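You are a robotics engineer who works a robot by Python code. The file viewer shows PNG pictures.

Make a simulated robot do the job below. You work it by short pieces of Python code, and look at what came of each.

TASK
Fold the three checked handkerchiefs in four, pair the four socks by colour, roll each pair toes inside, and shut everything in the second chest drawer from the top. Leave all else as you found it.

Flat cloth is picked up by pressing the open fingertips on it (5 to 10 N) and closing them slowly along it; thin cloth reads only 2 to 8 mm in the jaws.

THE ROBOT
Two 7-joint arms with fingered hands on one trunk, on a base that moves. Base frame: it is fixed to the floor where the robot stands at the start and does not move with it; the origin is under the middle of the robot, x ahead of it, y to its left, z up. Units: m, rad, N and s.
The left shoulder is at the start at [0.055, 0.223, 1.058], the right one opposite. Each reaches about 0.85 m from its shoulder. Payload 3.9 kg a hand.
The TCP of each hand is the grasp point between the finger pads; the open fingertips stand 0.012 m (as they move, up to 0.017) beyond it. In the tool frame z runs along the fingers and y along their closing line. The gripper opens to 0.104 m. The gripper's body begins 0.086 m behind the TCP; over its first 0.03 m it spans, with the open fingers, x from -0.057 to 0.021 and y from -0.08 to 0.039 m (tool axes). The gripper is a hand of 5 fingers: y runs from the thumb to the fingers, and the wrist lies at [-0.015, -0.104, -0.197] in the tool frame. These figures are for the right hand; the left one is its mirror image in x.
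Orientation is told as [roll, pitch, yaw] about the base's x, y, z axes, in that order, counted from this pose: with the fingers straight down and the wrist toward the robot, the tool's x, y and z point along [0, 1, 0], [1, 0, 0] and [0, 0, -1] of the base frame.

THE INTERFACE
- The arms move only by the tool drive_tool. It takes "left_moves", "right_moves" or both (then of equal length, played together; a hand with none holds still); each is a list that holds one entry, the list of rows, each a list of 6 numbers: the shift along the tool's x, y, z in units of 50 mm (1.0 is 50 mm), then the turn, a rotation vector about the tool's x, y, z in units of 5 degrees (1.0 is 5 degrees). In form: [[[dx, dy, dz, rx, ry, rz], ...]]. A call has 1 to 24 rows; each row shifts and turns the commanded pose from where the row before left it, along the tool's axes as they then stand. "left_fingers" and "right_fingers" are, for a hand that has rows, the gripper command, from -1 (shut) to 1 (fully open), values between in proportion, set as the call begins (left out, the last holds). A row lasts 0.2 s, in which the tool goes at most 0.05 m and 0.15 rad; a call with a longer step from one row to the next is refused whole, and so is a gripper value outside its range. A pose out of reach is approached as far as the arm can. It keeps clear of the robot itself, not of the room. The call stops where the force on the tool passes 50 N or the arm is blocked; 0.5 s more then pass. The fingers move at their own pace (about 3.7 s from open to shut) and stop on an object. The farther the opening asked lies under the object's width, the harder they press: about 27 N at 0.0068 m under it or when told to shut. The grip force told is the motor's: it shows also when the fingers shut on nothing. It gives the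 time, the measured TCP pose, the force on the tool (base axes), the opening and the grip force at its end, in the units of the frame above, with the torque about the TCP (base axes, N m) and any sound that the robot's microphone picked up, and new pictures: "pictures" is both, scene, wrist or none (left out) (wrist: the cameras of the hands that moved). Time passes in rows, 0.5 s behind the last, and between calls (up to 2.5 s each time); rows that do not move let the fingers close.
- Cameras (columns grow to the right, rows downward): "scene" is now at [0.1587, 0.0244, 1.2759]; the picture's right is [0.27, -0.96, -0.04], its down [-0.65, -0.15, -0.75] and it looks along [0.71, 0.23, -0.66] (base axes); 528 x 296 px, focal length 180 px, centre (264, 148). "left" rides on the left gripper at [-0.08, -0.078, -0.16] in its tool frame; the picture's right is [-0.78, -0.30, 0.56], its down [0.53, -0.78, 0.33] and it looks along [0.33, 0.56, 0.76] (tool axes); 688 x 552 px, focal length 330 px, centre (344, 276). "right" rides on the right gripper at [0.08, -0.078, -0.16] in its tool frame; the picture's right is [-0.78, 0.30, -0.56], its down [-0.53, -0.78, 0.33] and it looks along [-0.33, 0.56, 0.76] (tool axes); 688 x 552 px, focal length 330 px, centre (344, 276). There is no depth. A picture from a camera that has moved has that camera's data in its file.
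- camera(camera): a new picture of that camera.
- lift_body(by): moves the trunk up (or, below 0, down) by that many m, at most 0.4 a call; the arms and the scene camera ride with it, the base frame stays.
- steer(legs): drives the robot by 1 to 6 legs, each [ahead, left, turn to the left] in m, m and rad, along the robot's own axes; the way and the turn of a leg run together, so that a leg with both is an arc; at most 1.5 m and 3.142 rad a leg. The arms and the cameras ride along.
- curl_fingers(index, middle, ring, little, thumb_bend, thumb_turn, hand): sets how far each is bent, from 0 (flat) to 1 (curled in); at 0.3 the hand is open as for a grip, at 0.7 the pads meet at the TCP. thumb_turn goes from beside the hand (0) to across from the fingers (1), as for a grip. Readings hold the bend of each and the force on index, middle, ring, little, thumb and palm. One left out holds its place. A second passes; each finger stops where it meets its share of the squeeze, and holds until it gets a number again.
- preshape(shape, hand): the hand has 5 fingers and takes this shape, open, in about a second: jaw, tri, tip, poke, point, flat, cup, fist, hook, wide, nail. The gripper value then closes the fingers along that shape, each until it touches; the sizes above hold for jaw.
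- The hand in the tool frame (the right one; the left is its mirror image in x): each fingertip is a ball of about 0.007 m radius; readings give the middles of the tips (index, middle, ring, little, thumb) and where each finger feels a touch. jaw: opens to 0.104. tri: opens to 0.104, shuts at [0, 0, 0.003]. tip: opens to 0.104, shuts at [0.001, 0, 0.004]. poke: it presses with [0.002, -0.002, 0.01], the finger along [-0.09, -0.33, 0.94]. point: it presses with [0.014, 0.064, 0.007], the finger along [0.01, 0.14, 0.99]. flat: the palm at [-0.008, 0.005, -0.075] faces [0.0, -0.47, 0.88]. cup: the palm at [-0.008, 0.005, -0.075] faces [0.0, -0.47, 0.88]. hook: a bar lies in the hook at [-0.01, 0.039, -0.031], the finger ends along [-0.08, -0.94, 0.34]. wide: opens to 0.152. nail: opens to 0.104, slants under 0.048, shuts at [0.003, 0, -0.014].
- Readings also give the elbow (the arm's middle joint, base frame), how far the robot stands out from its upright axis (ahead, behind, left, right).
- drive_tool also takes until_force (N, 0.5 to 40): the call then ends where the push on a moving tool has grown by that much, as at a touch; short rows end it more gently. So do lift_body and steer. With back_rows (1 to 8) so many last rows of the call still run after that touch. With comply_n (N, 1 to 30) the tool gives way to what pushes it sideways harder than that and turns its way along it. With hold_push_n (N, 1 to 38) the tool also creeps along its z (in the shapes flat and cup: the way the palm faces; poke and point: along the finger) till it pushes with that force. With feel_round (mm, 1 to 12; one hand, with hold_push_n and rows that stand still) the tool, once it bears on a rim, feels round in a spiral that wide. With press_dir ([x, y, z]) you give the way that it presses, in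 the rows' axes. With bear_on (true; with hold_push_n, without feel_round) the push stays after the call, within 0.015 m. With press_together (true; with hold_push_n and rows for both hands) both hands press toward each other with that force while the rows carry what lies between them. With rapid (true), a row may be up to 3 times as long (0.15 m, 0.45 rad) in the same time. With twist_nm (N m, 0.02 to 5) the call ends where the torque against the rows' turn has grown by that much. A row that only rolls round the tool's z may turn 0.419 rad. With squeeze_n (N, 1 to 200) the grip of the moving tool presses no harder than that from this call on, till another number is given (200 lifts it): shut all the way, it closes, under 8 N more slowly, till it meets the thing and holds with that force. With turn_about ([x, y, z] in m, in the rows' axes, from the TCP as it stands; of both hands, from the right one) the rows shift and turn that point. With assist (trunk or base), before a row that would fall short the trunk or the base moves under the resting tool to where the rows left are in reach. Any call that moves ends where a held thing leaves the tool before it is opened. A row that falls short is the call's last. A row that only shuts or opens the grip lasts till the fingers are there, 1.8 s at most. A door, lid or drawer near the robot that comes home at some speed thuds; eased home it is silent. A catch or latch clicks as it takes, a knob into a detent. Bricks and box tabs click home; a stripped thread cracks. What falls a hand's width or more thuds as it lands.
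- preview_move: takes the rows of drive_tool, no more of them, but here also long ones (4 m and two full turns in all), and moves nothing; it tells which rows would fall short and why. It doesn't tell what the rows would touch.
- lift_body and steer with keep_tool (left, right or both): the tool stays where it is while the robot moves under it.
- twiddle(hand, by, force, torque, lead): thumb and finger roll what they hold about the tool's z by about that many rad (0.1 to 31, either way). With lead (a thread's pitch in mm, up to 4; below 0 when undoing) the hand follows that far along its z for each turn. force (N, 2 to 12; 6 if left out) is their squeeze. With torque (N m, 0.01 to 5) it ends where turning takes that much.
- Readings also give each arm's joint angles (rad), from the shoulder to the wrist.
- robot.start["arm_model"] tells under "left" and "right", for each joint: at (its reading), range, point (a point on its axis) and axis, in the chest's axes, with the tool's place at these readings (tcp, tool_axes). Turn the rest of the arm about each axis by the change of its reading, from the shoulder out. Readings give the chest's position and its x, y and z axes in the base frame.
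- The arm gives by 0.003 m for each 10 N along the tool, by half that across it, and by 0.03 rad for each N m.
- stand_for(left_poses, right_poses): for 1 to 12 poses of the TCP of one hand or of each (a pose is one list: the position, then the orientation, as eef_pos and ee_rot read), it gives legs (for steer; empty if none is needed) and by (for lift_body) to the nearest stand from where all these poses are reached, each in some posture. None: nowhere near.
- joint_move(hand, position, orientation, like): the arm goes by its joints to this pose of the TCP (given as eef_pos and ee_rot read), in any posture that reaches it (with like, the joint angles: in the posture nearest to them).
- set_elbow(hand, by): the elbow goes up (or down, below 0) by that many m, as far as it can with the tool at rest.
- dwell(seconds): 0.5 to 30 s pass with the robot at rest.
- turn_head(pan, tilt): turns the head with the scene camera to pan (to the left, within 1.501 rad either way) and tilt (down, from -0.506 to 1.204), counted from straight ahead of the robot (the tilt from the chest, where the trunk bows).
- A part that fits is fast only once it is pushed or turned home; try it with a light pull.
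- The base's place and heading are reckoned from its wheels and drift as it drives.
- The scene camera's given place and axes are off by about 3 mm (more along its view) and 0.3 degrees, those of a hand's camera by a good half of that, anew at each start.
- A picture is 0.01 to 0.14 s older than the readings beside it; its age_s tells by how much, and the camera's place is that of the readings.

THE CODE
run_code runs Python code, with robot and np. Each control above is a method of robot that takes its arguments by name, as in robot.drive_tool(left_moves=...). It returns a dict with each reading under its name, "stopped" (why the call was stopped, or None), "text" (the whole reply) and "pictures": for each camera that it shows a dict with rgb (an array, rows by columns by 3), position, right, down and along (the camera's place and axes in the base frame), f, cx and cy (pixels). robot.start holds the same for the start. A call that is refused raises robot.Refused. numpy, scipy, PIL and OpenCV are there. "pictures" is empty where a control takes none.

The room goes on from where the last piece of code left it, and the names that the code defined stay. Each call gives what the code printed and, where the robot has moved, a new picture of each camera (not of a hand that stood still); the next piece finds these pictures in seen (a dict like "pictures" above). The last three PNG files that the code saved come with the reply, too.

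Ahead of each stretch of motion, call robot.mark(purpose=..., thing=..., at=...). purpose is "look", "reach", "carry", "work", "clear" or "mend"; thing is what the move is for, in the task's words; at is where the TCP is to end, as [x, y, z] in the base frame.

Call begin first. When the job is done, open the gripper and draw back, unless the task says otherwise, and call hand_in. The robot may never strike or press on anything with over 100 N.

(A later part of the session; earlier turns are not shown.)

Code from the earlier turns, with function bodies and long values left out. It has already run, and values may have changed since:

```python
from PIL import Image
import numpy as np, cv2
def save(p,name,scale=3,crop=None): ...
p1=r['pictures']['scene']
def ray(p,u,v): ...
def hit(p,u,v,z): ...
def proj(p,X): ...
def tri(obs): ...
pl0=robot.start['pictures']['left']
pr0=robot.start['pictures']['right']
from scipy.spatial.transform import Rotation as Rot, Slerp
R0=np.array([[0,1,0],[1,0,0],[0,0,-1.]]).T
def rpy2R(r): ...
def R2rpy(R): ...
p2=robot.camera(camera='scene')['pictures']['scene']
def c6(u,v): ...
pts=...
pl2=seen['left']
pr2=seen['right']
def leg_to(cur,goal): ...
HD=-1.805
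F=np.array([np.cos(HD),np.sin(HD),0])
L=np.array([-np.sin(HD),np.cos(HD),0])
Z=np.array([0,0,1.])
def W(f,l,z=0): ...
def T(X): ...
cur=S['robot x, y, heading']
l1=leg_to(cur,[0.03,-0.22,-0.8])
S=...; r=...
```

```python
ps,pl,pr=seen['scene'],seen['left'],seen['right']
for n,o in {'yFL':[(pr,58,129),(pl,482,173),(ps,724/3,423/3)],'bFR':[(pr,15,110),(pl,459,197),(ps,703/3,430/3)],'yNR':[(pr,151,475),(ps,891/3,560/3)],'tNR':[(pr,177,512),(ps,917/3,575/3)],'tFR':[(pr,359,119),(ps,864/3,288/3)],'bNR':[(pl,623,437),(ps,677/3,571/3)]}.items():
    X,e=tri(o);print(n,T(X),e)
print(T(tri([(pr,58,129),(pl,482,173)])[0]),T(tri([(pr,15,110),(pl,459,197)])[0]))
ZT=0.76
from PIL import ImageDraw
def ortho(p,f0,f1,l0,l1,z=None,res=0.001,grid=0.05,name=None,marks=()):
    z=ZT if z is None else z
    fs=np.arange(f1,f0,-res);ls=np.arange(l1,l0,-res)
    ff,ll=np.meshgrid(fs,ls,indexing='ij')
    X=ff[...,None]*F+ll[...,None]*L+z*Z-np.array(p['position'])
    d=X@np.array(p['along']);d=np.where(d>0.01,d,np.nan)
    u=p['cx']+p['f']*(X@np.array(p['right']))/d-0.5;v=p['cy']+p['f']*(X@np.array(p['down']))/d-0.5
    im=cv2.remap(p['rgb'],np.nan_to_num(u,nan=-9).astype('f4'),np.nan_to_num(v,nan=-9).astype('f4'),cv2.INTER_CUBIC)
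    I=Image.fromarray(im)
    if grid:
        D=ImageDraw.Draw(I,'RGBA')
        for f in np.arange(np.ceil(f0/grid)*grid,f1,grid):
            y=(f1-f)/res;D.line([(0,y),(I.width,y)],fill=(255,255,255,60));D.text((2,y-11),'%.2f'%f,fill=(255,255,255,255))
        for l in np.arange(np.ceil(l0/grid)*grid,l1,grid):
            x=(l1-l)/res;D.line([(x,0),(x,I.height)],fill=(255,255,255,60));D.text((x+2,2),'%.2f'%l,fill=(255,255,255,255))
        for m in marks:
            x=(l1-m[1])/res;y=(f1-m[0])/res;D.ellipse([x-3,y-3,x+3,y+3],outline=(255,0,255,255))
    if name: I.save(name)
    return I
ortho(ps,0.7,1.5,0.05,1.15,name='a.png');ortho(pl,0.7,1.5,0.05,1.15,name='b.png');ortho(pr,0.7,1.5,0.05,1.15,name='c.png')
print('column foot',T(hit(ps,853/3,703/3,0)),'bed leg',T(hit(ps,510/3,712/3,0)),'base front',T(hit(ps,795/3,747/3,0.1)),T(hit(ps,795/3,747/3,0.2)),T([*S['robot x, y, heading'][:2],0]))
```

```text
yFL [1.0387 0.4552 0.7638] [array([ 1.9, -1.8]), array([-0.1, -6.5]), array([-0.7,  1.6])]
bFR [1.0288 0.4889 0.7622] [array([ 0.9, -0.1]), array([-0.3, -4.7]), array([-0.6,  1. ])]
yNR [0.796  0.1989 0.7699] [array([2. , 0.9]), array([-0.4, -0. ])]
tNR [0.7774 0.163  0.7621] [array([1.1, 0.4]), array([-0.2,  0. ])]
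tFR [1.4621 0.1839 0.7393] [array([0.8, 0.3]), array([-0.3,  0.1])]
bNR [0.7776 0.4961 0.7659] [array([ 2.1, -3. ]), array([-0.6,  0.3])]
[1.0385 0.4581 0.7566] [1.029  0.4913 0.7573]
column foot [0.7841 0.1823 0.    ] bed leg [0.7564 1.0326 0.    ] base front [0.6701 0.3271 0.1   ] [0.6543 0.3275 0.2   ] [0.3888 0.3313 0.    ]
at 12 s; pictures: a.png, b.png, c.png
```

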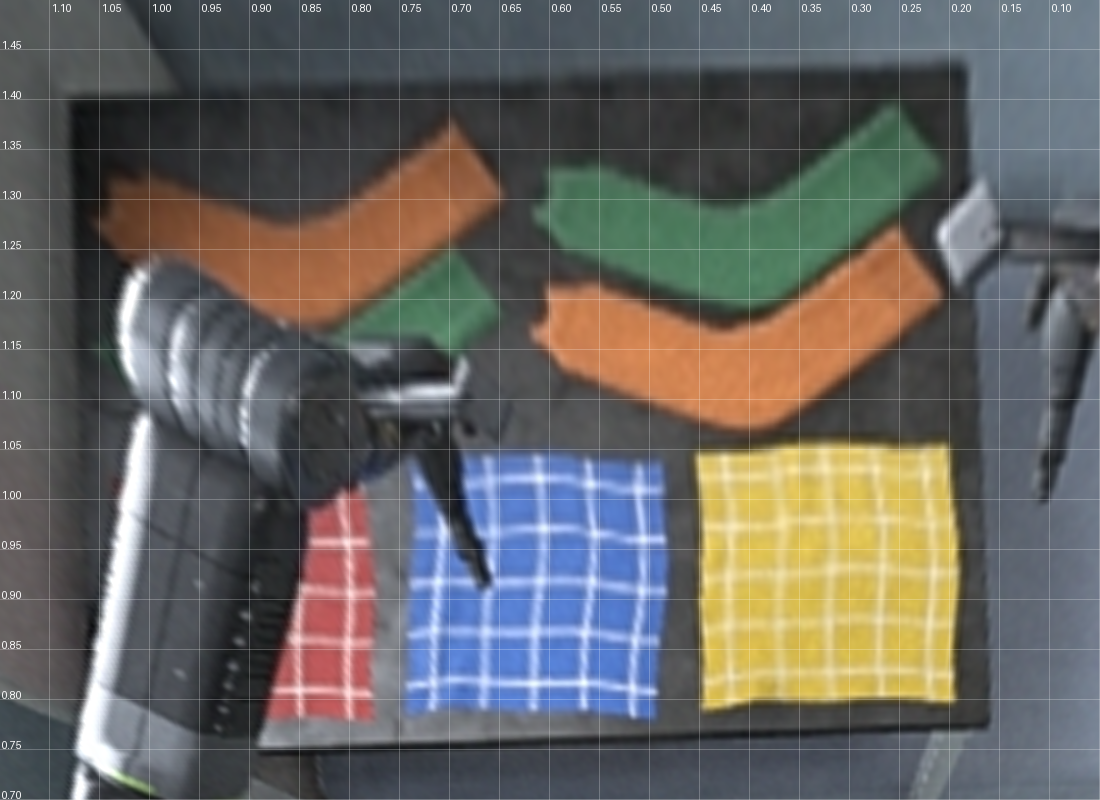

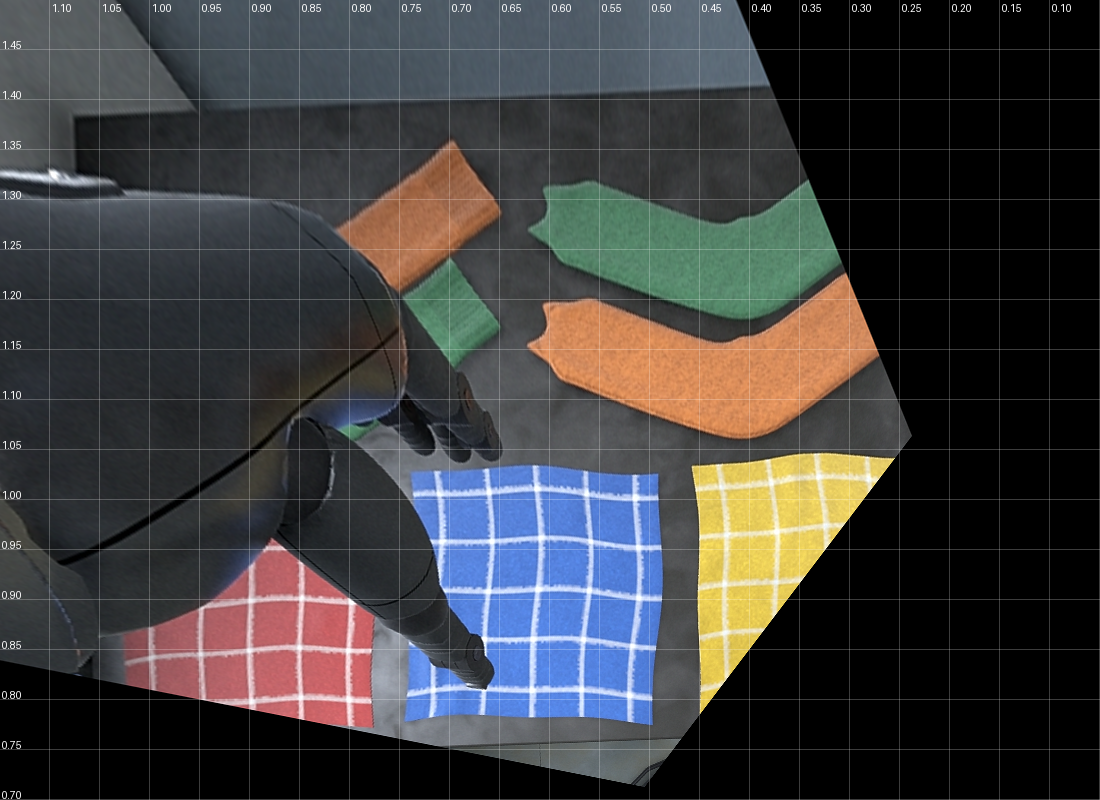

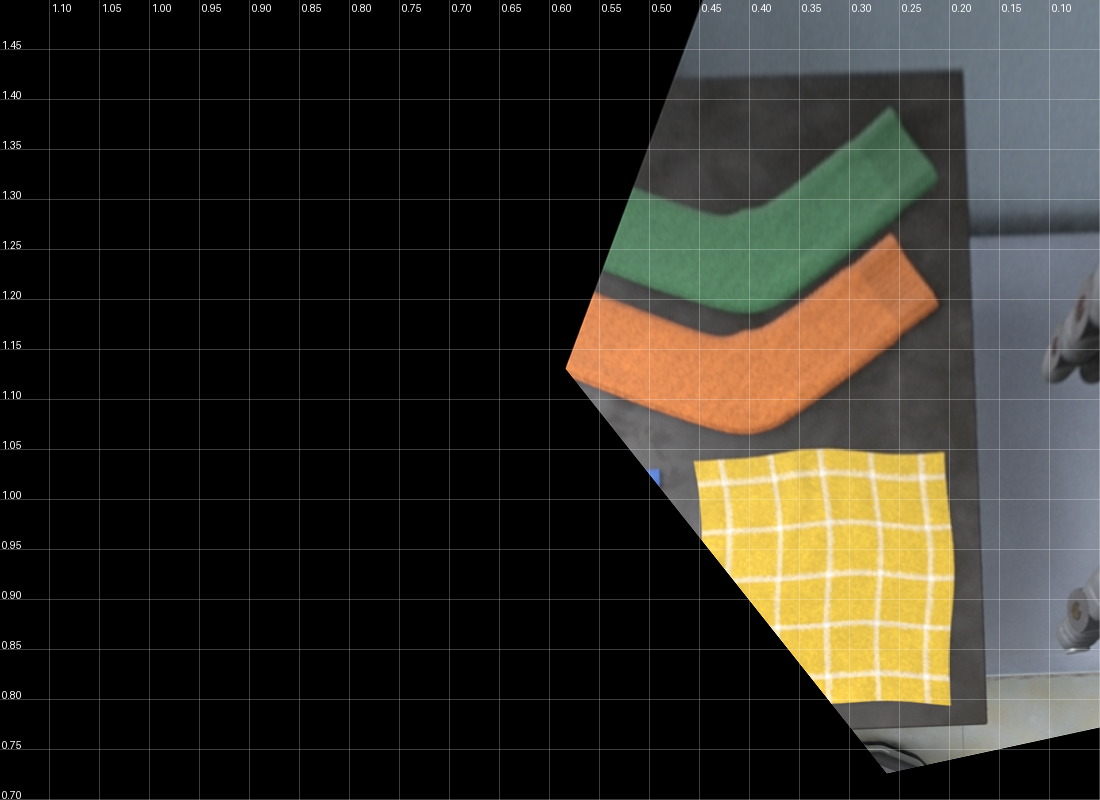

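```python
from scipy.optimize import least_squares
from scipy.interpolate import PchipInterpolator, CubicSpline
HD=-1.775
F=np.array([np.cos(HD),np.sin(HD),0]);L=np.array([-np.sin(HD),np.cos(HD),0])
ZT=0.756
RT=np.array([F,L,Z]).T
def ori(yaw=0,pitch=0,roll=0):
    # degrees; yaw about vertical from table-forward; pitch>0: fingers point forward (own heading); roll>0: fingers point to own left
    return Rot.from_euler('z',HD+np.radians(yaw)).as_matrix()@Rot.from_euler('y',-np.radians(pitch)).as_matrix()@Rot.from_euler('x',np.radians(roll)).as_matrix()@R0
def pose(h): return np.array(S[h+'_eef_pos']),rpy2R(S[h+'_ee_rot'])
def torows(h,seq,start=None):
    p,R=start or pose(h);rows=[]
    for q,Q in seq:
        rows.append([*(R.T@(q-p)/0.05),*(np.degrees(Rot.from_matrix(R.T@Q).as_rotvec())/5)]);p,R=q,Q
    return [[float(x) for x in r] for r in rows]
def dense(h,wps,start=None,N=400):
    p0_,R0_=start or pose(h)
    P=[p0_];Rs=[R0_]
    for w in wps:
        P.append(W(*w[0]));Rs.append(w[1] if len(w)>1 and w[1] is not None else Rs[-1])
    return np.array(P),Rs
def plan(targets,v=0.04,w=0.12,n=None,ease=True):
    # targets: {hand:[(tablepos,R),...]} equal numbers of waypoints; shared smooth timing
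    D={h:dense(h,wp) for h,wp in targets.items()}
    m=len(next(iter(D.values()))[0])
    seg=np.zeros(m-1)
    for P,Rs in D.values():
        for i in range(m-1):
            seg[i]=max(seg[i],np.linalg.norm(P[i+1]-P[i])/v,Rot.from_matrix(Rs[i].T@Rs[i+1]).magnitude()/w,1e-3)
    t=np.r_[0,np.cumsum(seg)]
    def build(n):
        wt=np.ones(n)
        if ease and n>=4: wt[0]=0.55;wt[-1]=0.35;wt[-2]=0.75
        s=np.clip(np.cumsum(wt)/wt.sum()*t[-1],0,t[-1])
        out={}
        for h,(P,Rs) in D.items():
            pp=PchipInterpolator(t,P)(s);RR=Slerp(t,Rot.from_matrix(np.array(Rs)))(s).as_matrix()
            out[h]=list(zip(pp,RR))
        return out
    n=n or max(1,int(np.ceil(t[-1]+(1.3 if ease and t[-1]>2.5 else 0))))
    while True:
        out=build(n);rows={h:torows(h,s) for h,s in out.items()}
        if all(np.linalg.norm(r[:3])<0.99 and np.linalg.norm(r[3:])<1.70 for h in rows for r in rows[h]): return rows
        n+=1
def g(wd): return float(np.clip(wd/0.052-1,-1,1))
def rep(r,hands=('left','right')):
    print('t',r['time_s'],'stopped:',r['stopped'])
    for h in hands:
        print(' ',h,T(r[h+'_eef_pos']),'rpy',np.round(np.degrees(Rot.from_matrix(RT.T@rpy2R(r[h+'_ee_rot'])@R0.T).as_euler('xyz')),1),'F',np.round(RT.T@np.array(r[h+'_wrist_force']),1),'w',r[h+'_gripper_width'],'gf',r[h+'_gripper_force'],'ff',r[h+'_finger forces'])
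    known=set(robot.start.keys())
    for ln in r['text'].split('\n'):
        if ln.split(':')[0] not in known: print('  >',ln)
def run(rows,grip=None,quiet=False,**kw):
    global S
    n=len(next(iter(rows.values())))
    k=int(np.ceil(n/24));cuts=np.linspace(0,n,k+1).round().astype(int)
    for a,b in zip(cuts[:-1],cuts[1:]):
        args={h+'_moves':[rows[h][a:b]] for h in rows}
        for h,wd in (grip or {}).items(): args[h+'_fingers']=g(wd)
        r=robot.drive_tool(**args,**kw);S=dict(r)
        if r['stopped']: break
    if not quiet: rep(r,list(rows))
    return r
def prev(rows):
    n=len(next(iter(rows.values())))
    if n>24: print('long',n); rows={h:v[:24] for h,v in rows.items()}
    r=robot.preview_move(**{h+'_moves':[rows[h]] for h in rows});print(n,'rows:',r['text']);return r
def prevw(targets):
    rows={}
    for h,wp in targets.items():
        P,Rs=dense(h,wp);rows[h]=torows(h,list(zip(P[1:],Rs[1:])))
    return prev(rows)
def go(targets,grip=None,v=0.04,w=0.12,n=None,ease=True,**kw): return run(plan(targets,v,w,n,ease),grip,**kw)
def still(hands,n): return {h:[[0.]*6 for _ in range(n)] for h in hands}
def mark(p,thing,at): robot.mark(purpose=p,thing=thing,at=[float(x) for x in W(*at)])
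def cam(c): return robot.camera(camera=c)['pictures'][c]
AM=robot.start['arm_model']
def fk(h,q,pts=False):
    m=AM[h];R=np.eye(3);t=np.zeros(3);P=[]
    for i in range(7):
        a=np.array(m['axis'][i]);c=np.array(m['point'][i]);P.append(R@c+t)
        Ri=Rot.from_rotvec(a/np.linalg.norm(a)*(q[i]-m['at'][i])).as_matrix()
        t=R@(c-Ri@c)+t;R=R@Ri
    p=R@np.array(m['tcp'])+t;Rt=R@np.array(m['tool_axes']).T
    return (p,Rt,np.array(P)) if pts else (p,Rt)
def chest(): return np.array(S['chest position']),np.array(S['chest axes']).T
for h in ('left','right'):
    c,C=chest();p,R,P=fk(h,S[h+'_joint angles'],True);print(C@p+c,S[h+'_eef_pos'],np.linalg.norm(np.diff(P,axis=0),axis=1))
print(T([*S['robot x, y, heading'][:2],0]))
ortho(pr,0.74,1.1,0.1,0.5,res=0.0005,name='a.png');ortho(pl,0.74,1.1,0.2,0.85,res=0.0005,name='b.png')
prevw({'left':[((1.02,0.40,0.80),ori(-15)),((1.02,0.40,0.765),ori(-15)),((0.92,0.40,0.87),ori(-15)),((0.80,0.40,0.78),ori(-15))],'right':[((1.02,0.195,0.80),ori(15)),((1.02,0.195,0.765),ori(15)),((0.92,0.195,0.87),ori(15)),((0.80,0.195,0.78),ori(15))]})
```

```text
[ 0.3745 -0.9844  0.9203] [0.3743, -0.9858, 0.9195] [0.0695 0.0982 0.2302 0.0988 0.2056 0.055 ]
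[-0.0342 -0.9145  0.9759] [-0.0346, -0.9156, 0.9745] [0.0695 0.0983 0.2302 0.0989 0.2056 0.055 ]
[0.3986 0.3195 0.    ]
4 rows: right hand would fall short: row 4 (row 4: joint 5 at its end (1 is at the shoulder); short by 0.015 m and 0.0 rad; another posture of the arm reaches the last pose; with assist the robot looks for a place from which the rows are in reach)
left fingertips at the last pose, as now bent (base frame): [[0.197, -0.913, 0.778], [0.212, -0.922, 0.777], [0.227, -0.93, 0.781], [0.242, -0.934, 0.8], [0.255, -0.811, 0.779]]
right fingertips at the last pose, as now bent (base frame): [[0.038, -0.88, 0.778], [0.021, -0.882, 0.777], [0.004, -0.883, 0.781], [-0.011, -0.881, 0.8], [0.025, -0.763, 0.779]]
at 12 s; pictures: scene, a.png, b.png
```

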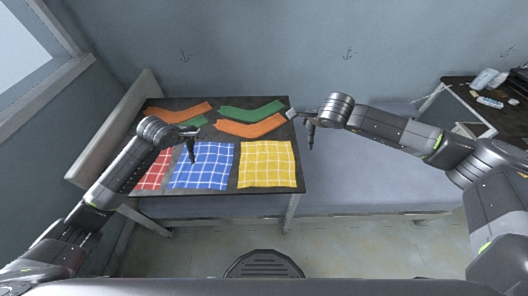

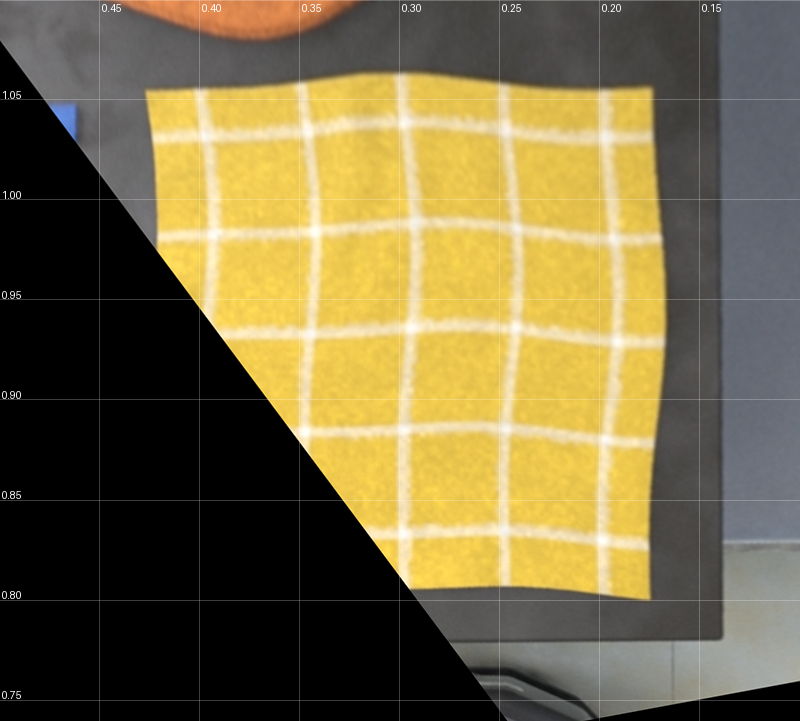

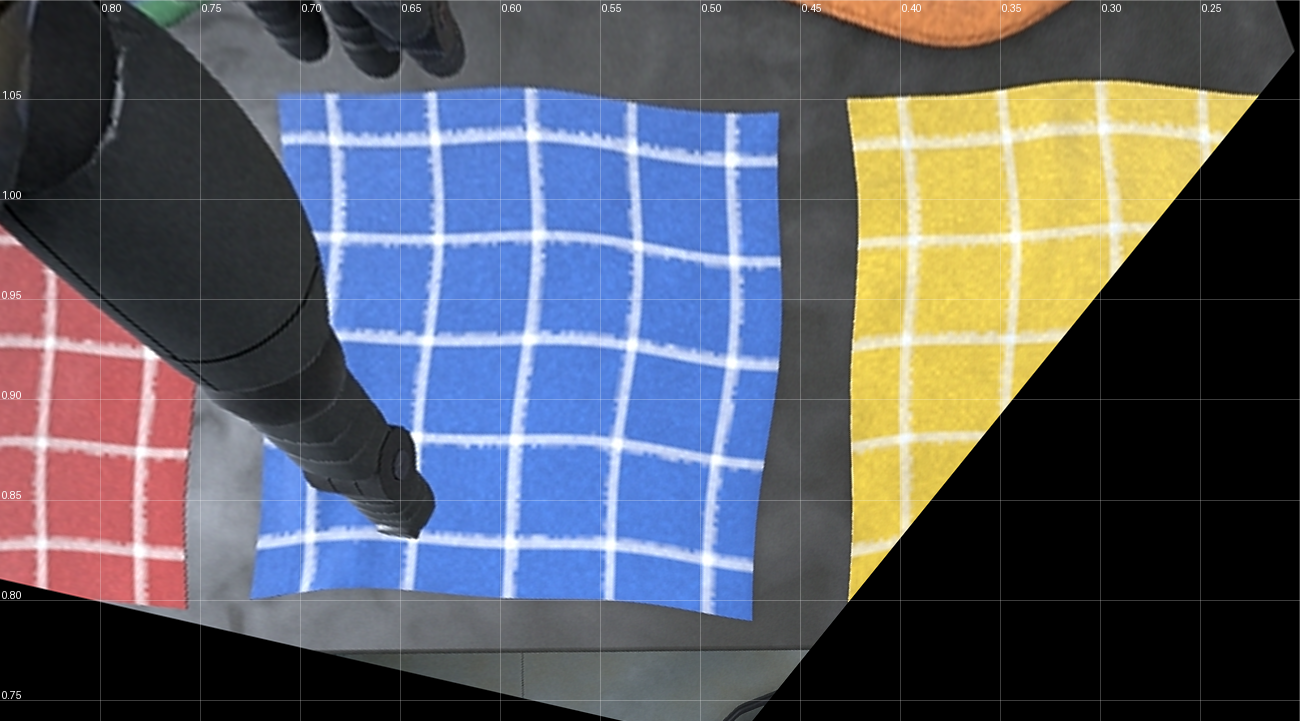

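```python
RNG=np.array(AM['left']['range'])
def ik(h,p,R,q0,ch=None,wq=0.002,qref=None):
    c,C=ch or chest();pc=C.T@(p-c);Rc=C.T@R
    qref=np.array(q0 if qref is None else qref)
    def res(q):
        a,B=fk(h,q);return np.r_[a-pc,0.2*Rot.from_matrix(B@Rc.T).as_rotvec(),wq*(q-qref)]
    o=least_squares(res,np.clip(q0,RNG[:,0]+0.031,RNG[:,1]-0.031),bounds=(RNG[:,0]+0.03,RNG[:,1]-0.03))
    e=res(o.x);return o.x,np.linalg.norm(e[:3]),np.linalg.norm(e[3:6])/0.2
QN=[0.6,0.6,-0.6,1.6,0.4,-1.2,0.6]
for z in (0.93,0.88,0.80,0.765):
    print(z,ik('right',W(1.02,0.195,z),ori(15),QN))
print(ik('right',W(0.80,0.195,0.78),ori(15),QN))
q1=ik('right',W(1.0,0.17,0.88),ori(15),QN)[0];q0=np.array(S['right_joint angles']);c,C=chest()
for s_ in np.linspace(0,1,11):
    p,R,P=fk('right',q0+(q1-q0)*s_,True);print(T(C@p+c),T(C@(p+R@[0.08,-0.078,-0.16])+c),T(C@P[3]+c))
print(T(S['left_eef_pos']))
```

```text
0.93 (array([ 0.8943,  0.2711, -0.7186,  1.2231,  0.5488, -1.1903,  0.2761]), np.float64(1.7679256574366707e-05), np.float64(0.00010693589082168796))
0.88 (array([ 0.8427,  0.2503, -0.7364,  1.1331,  0.5238, -1.0685,  0.2572]), np.float64(2.2697499490308638e-05), np.float64(0.00011347351753714468))
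0.8 (array([ 0.7945,  0.1842, -0.7557,  0.9049,  0.5046, -0.8457,  0.1983]), np.float64(4.126831072255227e-05), np.float64(0.0001573307412743002))
0.765 (array([ 0.7927,  0.1351, -0.7539,  0.7536,  0.5131, -0.73  ,  0.1461]), np.float64(6.161653629115519e-05), np.float64(0.0002131055932552427))
(array([ 0.2656,  0.5361, -0.8241,  1.8378,  0.1849, -1.072 ,  0.6436]), np.float64(7.4381383215233e-06), np.float64(7.042218687487683e-05))
[0.9025 0.1519 0.9759] [0.8256 0.2333 1.1357] [ 0.6341 -0.1165  1.1627]
[0.8867 0.243  0.9861] [0.8479 0.2403 1.1774] [ 0.6382 -0.1064  1.1514]
[0.8833 0.315  1.0364] [0.8826 0.2221 1.208 ] [ 0.6414 -0.096   1.1398]
[0.9041 0.351  1.1086] [0.9217 0.1865 1.2121] [ 0.6436 -0.0853  1.128 ]
[0.9499 0.3439 1.1748] [0.9527 0.149  1.1842] [ 0.6449 -0.0745  1.1161]
[1.0106 0.3    1.2085] [0.9654 0.1258 1.133 ] [ 0.6452 -0.0633  1.1042]
[1.068  0.2371 1.1939] [0.9573 0.1263 1.0774] [ 0.6446 -0.052   1.0923]
[1.1031 0.1781 1.1325] [0.9357 0.1487 1.0367] [ 0.643  -0.0406  1.0805]
[1.1033 0.1428 1.0419] [0.9132 0.1816 1.0209] [ 0.6405 -0.0289  1.0689]
[1.0661 0.1411 0.9489] [0.9011 0.2109 1.0265] [ 0.637  -0.0172  1.0575]
[1.     0.17   0.8799] [0.904  0.2271 1.0399] [ 0.6327 -0.0053  1.0464]
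[0.8894 0.5664 0.9195]
at 12 s; pictures: none, as the robot has not moved
```

```python
mark("reach","yellow checked handkerchief",(1.01,0.19,0.87))
q1=ik('right',W(1.01,0.19,0.87),ori(15),QN)[0]
r=robot.joint_move(hand='right',position=[float(x) for x in W(1.01,0.19,0.87)],orientation=[float(x) for x in R2rpy(ori(15))],like=[float(x) for x in q1]);S=dict(r)
rep(r);print(r['right_joint angles'])
```

```text
t 17.9 stopped: None
  left [0.8894 0.5668 0.9195] rpy [-0.3  0.2 -1.2] F [0.2 0.2 0.2] w 0.1037 gf 0.0 ff [0.1, 0.1, 0.0, 0.0, 0.1, 0.0]
  right [1.0104 0.1899 0.8702] rpy [ 0.2  0.1 15.3] F [0.2 0.2 0. ] w 0.1037 gf 0.1 ff [0.0, 0.0, 0.0, 0.0, 0.0, 0.0]
[0.798, 0.271, -0.714, 1.18, 0.517, -1.07, 0.248]
at 18 s; pictures: scene, right
```

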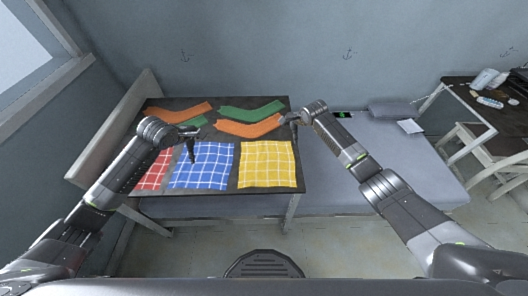

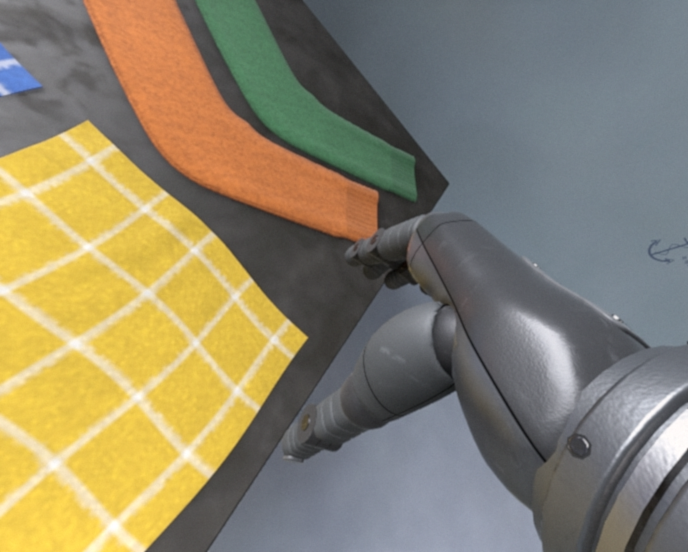

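```python
mark("reach","yellow checked handkerchief",(1.022,0.195,0.785))
r=go({'left':[((1.0,0.42,0.84),ori(-13)),((1.020,0.404,0.785),ori(-15))],'right':[((1.018,0.194,0.82),ori(15)),((1.023,0.195,0.785),ori(15))]},grip={'left':0.038,'right':0.038},v=0.022)
print(r['left_fingertips'],r['right_fingertips'],r['chest position'])
def tips(h):
    p,R=pose(h);return np.array([T(p+R@np.array(t)) for t in S[h+'_fingertips']])
print(tips('left'),tips('right'))
```

```text
t 22.0 stopped: None
  left [1.0196 0.4033 0.7856] rpy [  0.1   0.1 -14.8] F [0. 0. 0.] w 0.0366 gf 0.1 ff [0.0, 0.0, 0.0, 0.1, 0.0, 0.0]
  right [1.0234 0.1936 0.7851] rpy [-0.3  0.  14.8] F [0.1 0.  0. ] w 0.0389 gf 0.1 ff [0.0, 0.1, 0.0, 0.0, 0.0, 0.1]
  > left joints allow a turn about the tool's z of: [0.698, -1.047]
  > right joints allow a turn about the tool's z of: [1.047, -0.524]
[[-0.006, 0.0253, 0.0044], [0.0107, 0.0265, 0.0041], [0.0274, 0.0267, 0.0006], [0.0437, 0.029, -0.0114], [-0.0003, -0.0274, 0.0035]] [[0.0059, 0.0261, 0.0039], [-0.0109, 0.0255, 0.004], [-0.0276, 0.0263, 0.0007], [-0.0424, 0.0284, -0.012], [-0.0007, -0.027, 0.0032]] [0.2383, -0.4279, 1.2575]
[[1.0425 0.3911 0.7811]
 [1.0479 0.4069 0.7815]
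 [1.0524 0.423  0.785 ]
 [1.0588 0.4382 0.797 ]
 [0.993  0.4101 0.7822]] [[1.0471 0.2059 0.7812]
 [1.0509 0.1895 0.7812]
 [1.0559 0.1736 0.7845]
 [1.0617 0.1599 0.7973]
 [0.9975 0.186  0.7819]]
at 22 s; pictures: scene, right, left
```

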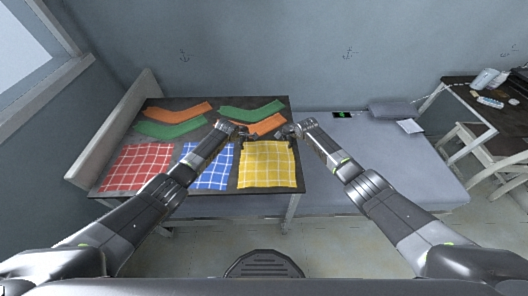

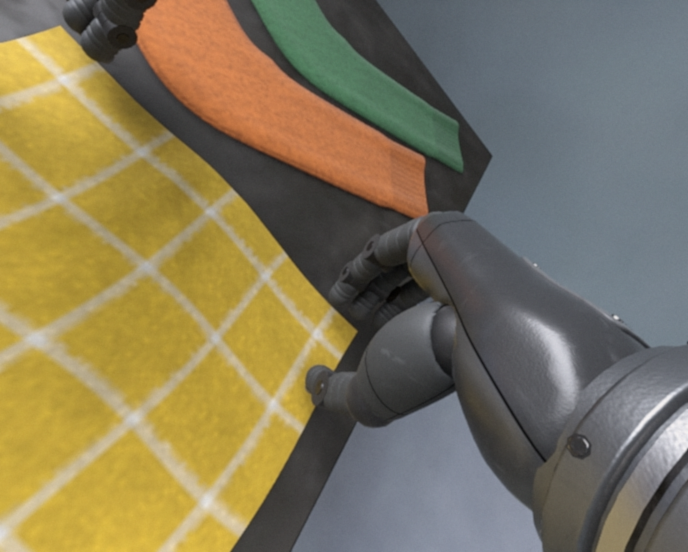

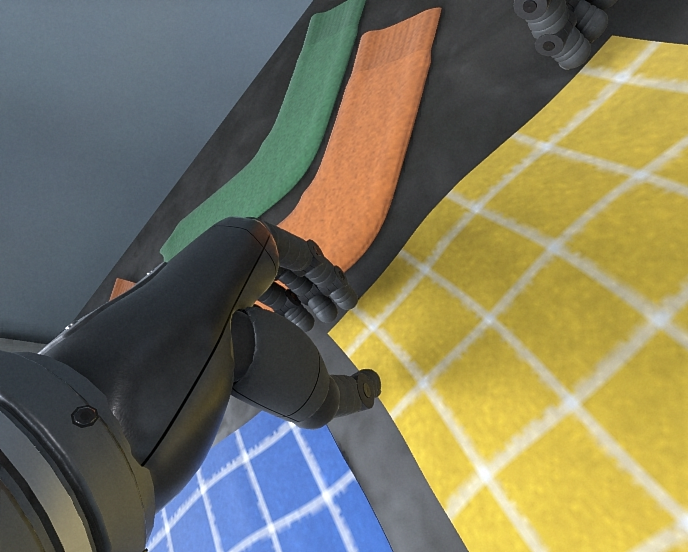

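```python
ps_all=seen['scene']
X,e=tri([(seen['right'],357,331),(seen['left'],611,36)]);print(T(X),e)
print(T(hit(seen['left'],328,334,X[2])))
mark("reach","yellow checked handkerchief",(1.023,0.195,0.768))
rows=plan({'left':[((1.020,0.404,0.773),ori(-15))],'right':[((1.023,0.195,0.773),ori(15))]},n=2)
for h in rows: rows[h]+=[[0.]*6]*5
r=run(rows,hold_push_n=6)
print(tips('left'),tips('right'))
```

```text
[1.0559 0.1728 0.7536] [array([-0.5,  0.5]), array([-0.6, -0.5])]
[1.0518 0.4284 0.7536]
t 24.0 stopped: None
  left [1.0207 0.4032 0.7717] rpy [  0.1  -0.3 -15.3] F [-0.5  0.3  4.9] w 0.0389 gf 0.1 ff [0.1, 0.1, 0.0, 0.1, 0.0, 0.0]
  right [1.0239 0.196  0.7726] rpy [ 0.2 -0.1 14.9] F [-0.3 -0.1  8.1] w 0.0367 gf 0.0 ff [0.0, 0.0, 0.0, 0.0, 0.0, 0.0]
  > left_mean force: [0.74, 0.45, 6.71]
  > right_mean force: [-0.29, 0.11, 7.6]
  > left joints allow a turn about the tool's z of: [0.524, -1.047]
  > right joints allow a turn about the tool's z of: [1.047, -0.349]
[[1.0435 0.3907 0.7674]
 [1.0491 0.4065 0.7678]
 [1.0536 0.4225 0.7713]
 [1.0601 0.4376 0.7833]
 [0.9958 0.4105 0.7696]] [[1.0476 0.2084 0.7688]
 [1.0514 0.192  0.7686]
 [1.0564 0.1761 0.7719]
 [1.0623 0.1623 0.7845]
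 [0.998  0.1884 0.7693]]
at 24 s; pictures: scene, right, left
```

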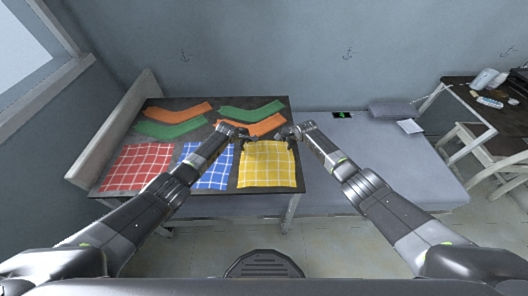

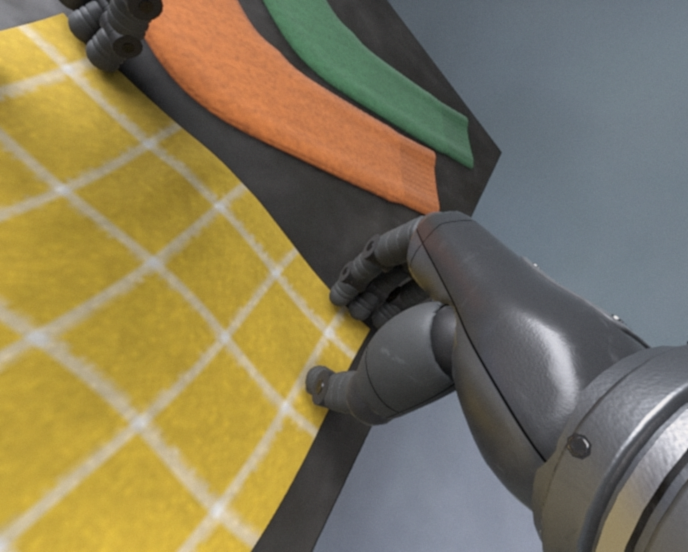

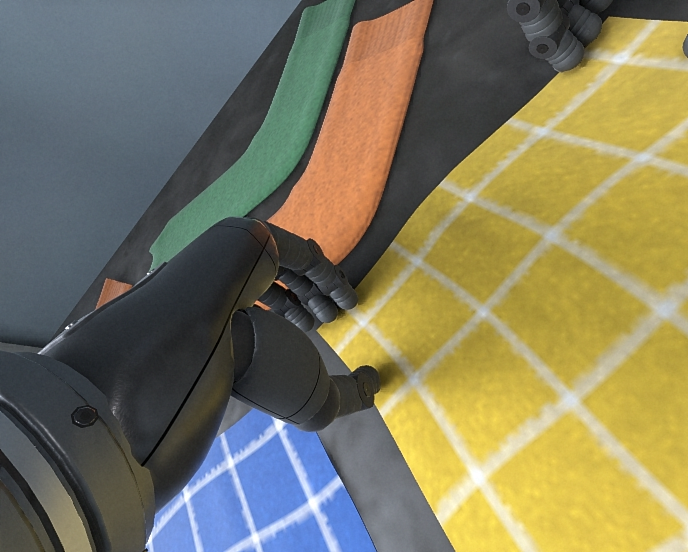

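```python
mark("work","yellow checked handkerchief",(1.023,0.195,0.772))
r=run(still(['left','right'],8),grip={'left':0,'right':0},hold_push_n=6)
print(tips('left'),tips('right'))
```

```text
t 27.7 stopped: None
  left [1.0208 0.402  0.7723] rpy [  0.1  -0.2 -15.4] F [-0.2 -0.7  6.4] w 0.0 gf 26.9 ff [0.0, 0.7, 0.0, 0.1, 0.0, 0.0]
  right [1.0235 0.197  0.7724] rpy [ 0.3 -0.3 14.9] F [0.2 0.6 4.6] w 0.0 gf 27.2 ff [0.0, 0.1, 0.0, 0.1, 0.0, 0.0]
  > left_mean force: [-0.99, 0.28, 5.66]
  > left_touch: [-, [0.0085, 0.0003, 0.0127], -, -, -]
  > right_mean force: [1.15, -0.1, 5.61]
  > left joints allow a turn about the tool's z of: [0.524, -1.047]
  > right joints allow a turn about the tool's z of: [1.047, -0.349]
[[1.0217 0.3942 0.7685]
 [1.0256 0.414  0.7685]
 [1.0276 0.4285 0.7725]
 [1.0332 0.4423 0.7838]
 [1.0182 0.4035 0.7689]] [[1.0239 0.2044 0.7683]
 [1.0243 0.1848 0.7695]
 [1.0305 0.1707 0.7701]
 [1.0374 0.156  0.7847]
 [1.022  0.1959 0.7703]]
at 28 s; pictures: scene, right, left
```

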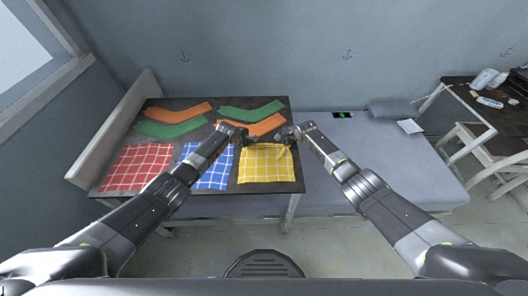

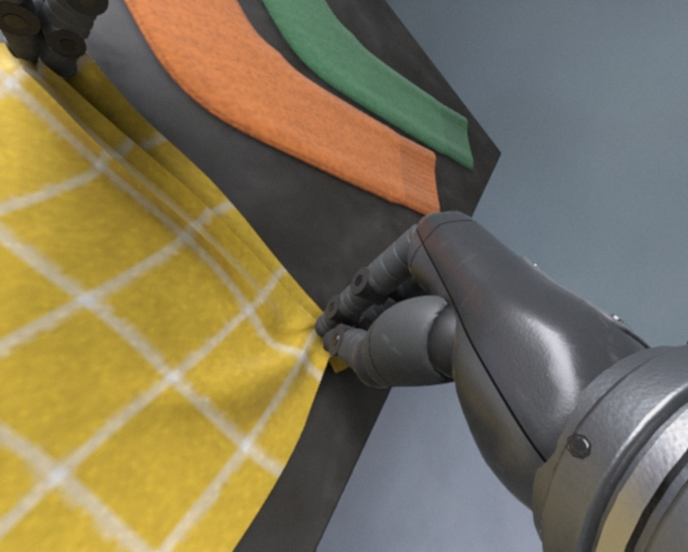

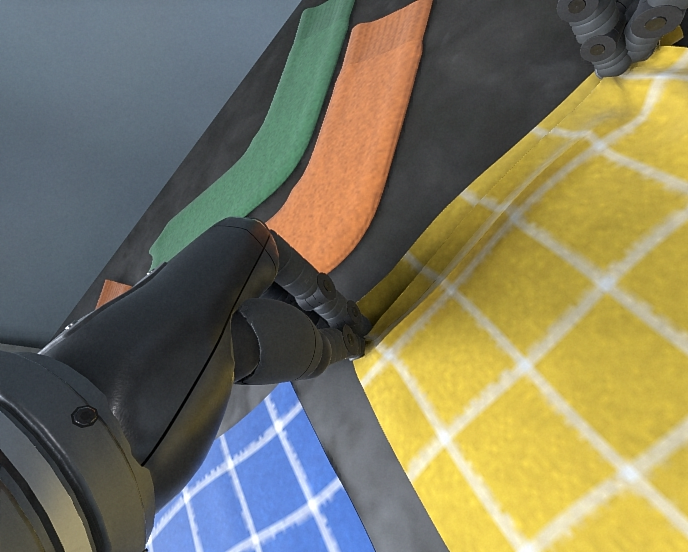

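```python
mark("work","yellow checked handkerchief",(1.005,0.197,0.815))
r=go({'left':[((1.003,0.402,0.815),ori(-15))],'right':[((1.005,0.197,0.815),ori(15))]},v=0.012)
pl=cam('left');pr=cam('right')
save(pl,'a.png',3,(260,220,480,420));save(pr,'b.png',3,(220,220,440,420))
```

```text
t 30.2 stopped: None
  left [1.0021 0.4041 0.8108] rpy [ -0.3   0.  -14.8] F [ 0.2 -0.2  0. ] w 0.0 gf 27.1 ff [0.1, 0.0, 0.0, 0.0, 0.0, 0.1]
  right [1.0044 0.1967 0.811 ] rpy [-0.4  0.1 15.3] F [ 0.3 -0.3  0. ] w 0.0 gf 3.2 ff [0.1, 0.0, 0.0, 0.0, 0.0, 0.1]
  > left joints allow a turn about the tool's z of: [1.047, -1.396]
  > right joints allow a turn about the tool's z of: [1.396, -0.873]
at 30 s; pictures: scene, right, left, a.png, b.png
```

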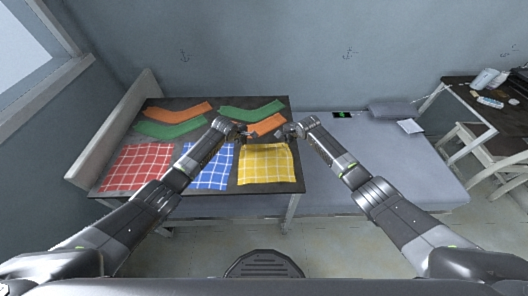

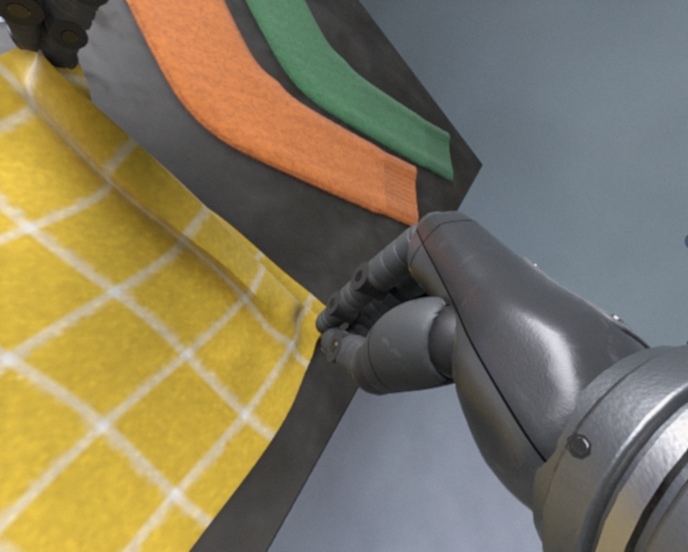

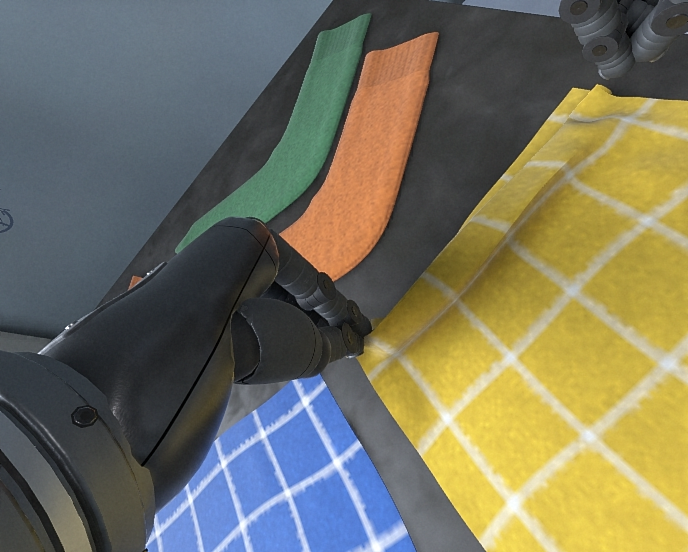

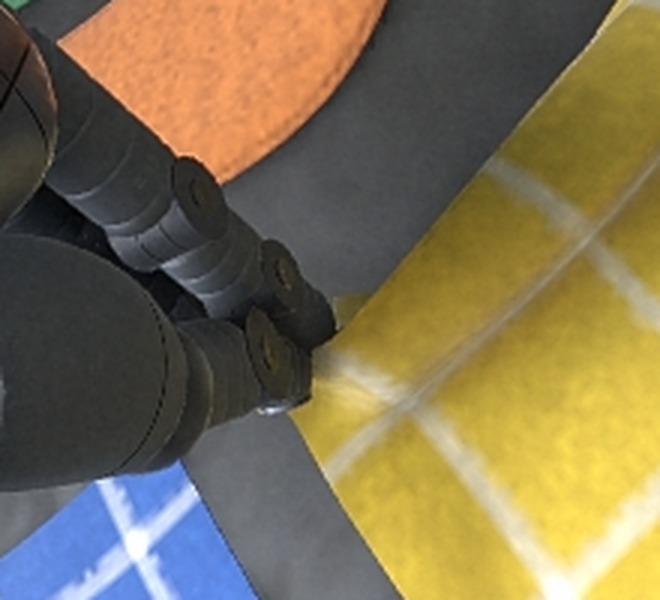

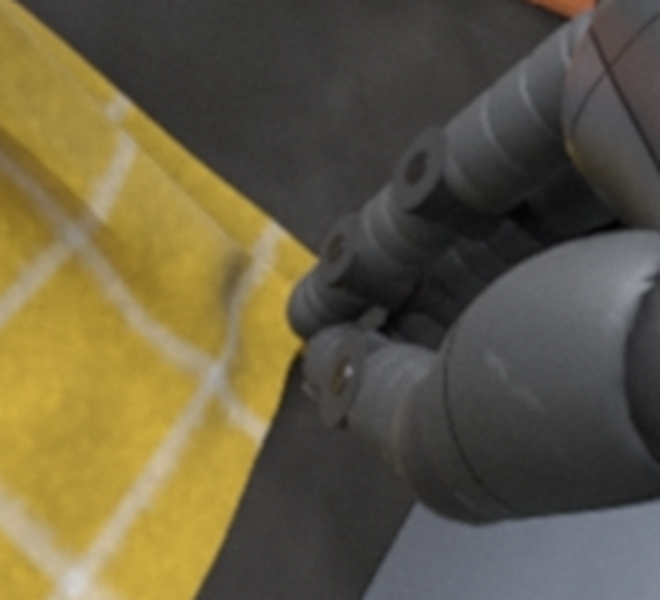

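```python
for h in ('left','right'): print(S[h+'_fingertips'],S[h+'_bend'])
ortho(pl,0.85,1.1,0.1,0.5,res=0.0005,name='a.png');ortho(pr,0.85,1.1,0.1,0.5,res=0.0005,name='b.png')
save(pr,'c.png',3,(0,0,300,250))
```

```text
[[-0.007, 0.0042, 0.004], [0.0121, 0.0013, 0.0046], [0.0274, -0.0005, -0.0001], [0.0422, 0.0013, -0.0114], [0.0015, -0.0024, 0.003]] [0.68, 0.71, 0.72, 0.72, 0.7, 1.0]
[[0.0066, 0.0057, 0.0049], [-0.011, 0.0008, 0.0029], [-0.0273, 0.0043, 0.001], [-0.0428, 0.006, -0.0119], [0.0001, -0.0034, 0.0011]] [0.69, 0.71, 0.71, 0.71, 0.72, 1.0]
at 30 s; pictures: a.png, b.png, c.png
```

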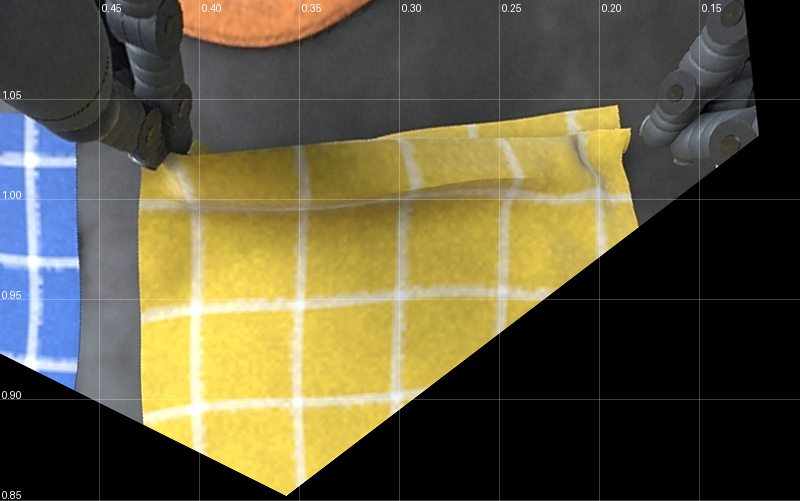

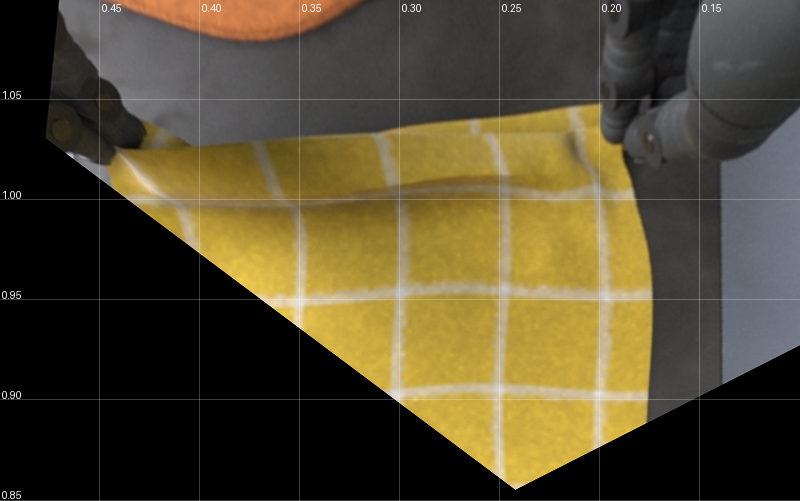

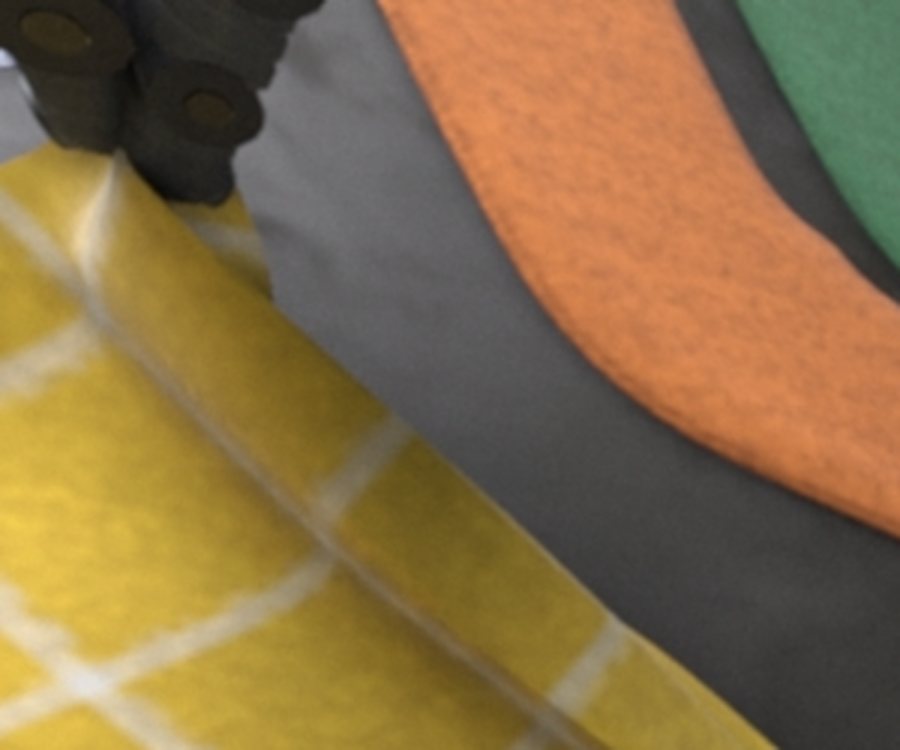

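```python
mark("mend","yellow checked handkerchief",(1.012,0.21,0.772))
r=go({'right':[((1.010,0.207,0.80),ori(15)),((1.012,0.210,0.783),ori(15))]},grip={'right':0.052},n=7,quiet=True)
rows=plan({'right':[((1.012,0.210,0.773),ori(15))]},n=2);rows['right']+=[[0.]*6]*3
r=run(rows,hold_push_n=7);print(tips('right'))
save(cam('right'),'a.png',3,(220,220,440,420))
r=run(still(['right'],12),grip={'right':0},hold_push_n=7,squeeze_n=7);print(tips('right'),S['right_fingertips'])
save(cam('right'),'b.png',3,(220,220,440,420));save(cam('left'),'c.png',3,(468,0,688,200))
```

```text
t 33.6 stopped: None
  right [1.0141 0.211  0.772 ] rpy [ 0.3 -0.1 14.8] F [-1.  -0.1  9.5] w 0.053 gf 0.1 ff [0.0, 0.0, 0.0, 0.0, 0.2, 0.0]
  > left_mean force: [-0.1, -0.09, 0.14]
  > right_mean force: [-0.23, 1.43, 9.09]
  > right joints allow a turn about the tool's z of: [1.047, -0.524]
[[1.0447 0.2248 0.7674]
 [1.0483 0.2103 0.7684]
 [1.0543 0.1923 0.772 ]
 [1.0605 0.1784 0.7847]
 [0.9804 0.2032 0.7692]]
t 38.5 stopped: None
  right [1.014  0.2113 0.7732] rpy [ 0.2 -0.1 14.8] F [-0.4 -0.1  7.9] w 0.0 gf 6.8 ff [0.0, 0.0, 0.0, 0.0, 1.1, 0.0]
  > left_mean force: [-0.14, -0.11, 0.07]
  > right_mean force: [-0.03, 0.2, 6.82]
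  > right_touch: [-, -, -, -, [0.0014, -0.0175, 0.0132]]
  > right joints allow a turn about the tool's z of: [1.047, -0.524]
[[1.0121 0.2174 0.7701]
 [1.0175 0.2006 0.7691]
 [1.0209 0.1839 0.7733]
 [1.0271 0.1704 0.7847]
 [1.001  0.2069 0.7692]] [[0.0064, -0.0003, 0.0031], [-0.0113, 0.0006, 0.0041], [-0.0283, -0.0003, -0.0002], [-0.0428, 0.0022, -0.0117], [-0.001, -0.0137, 0.004]]
at 39 s; pictures: scene, right, a.png, b.png, c.png
```

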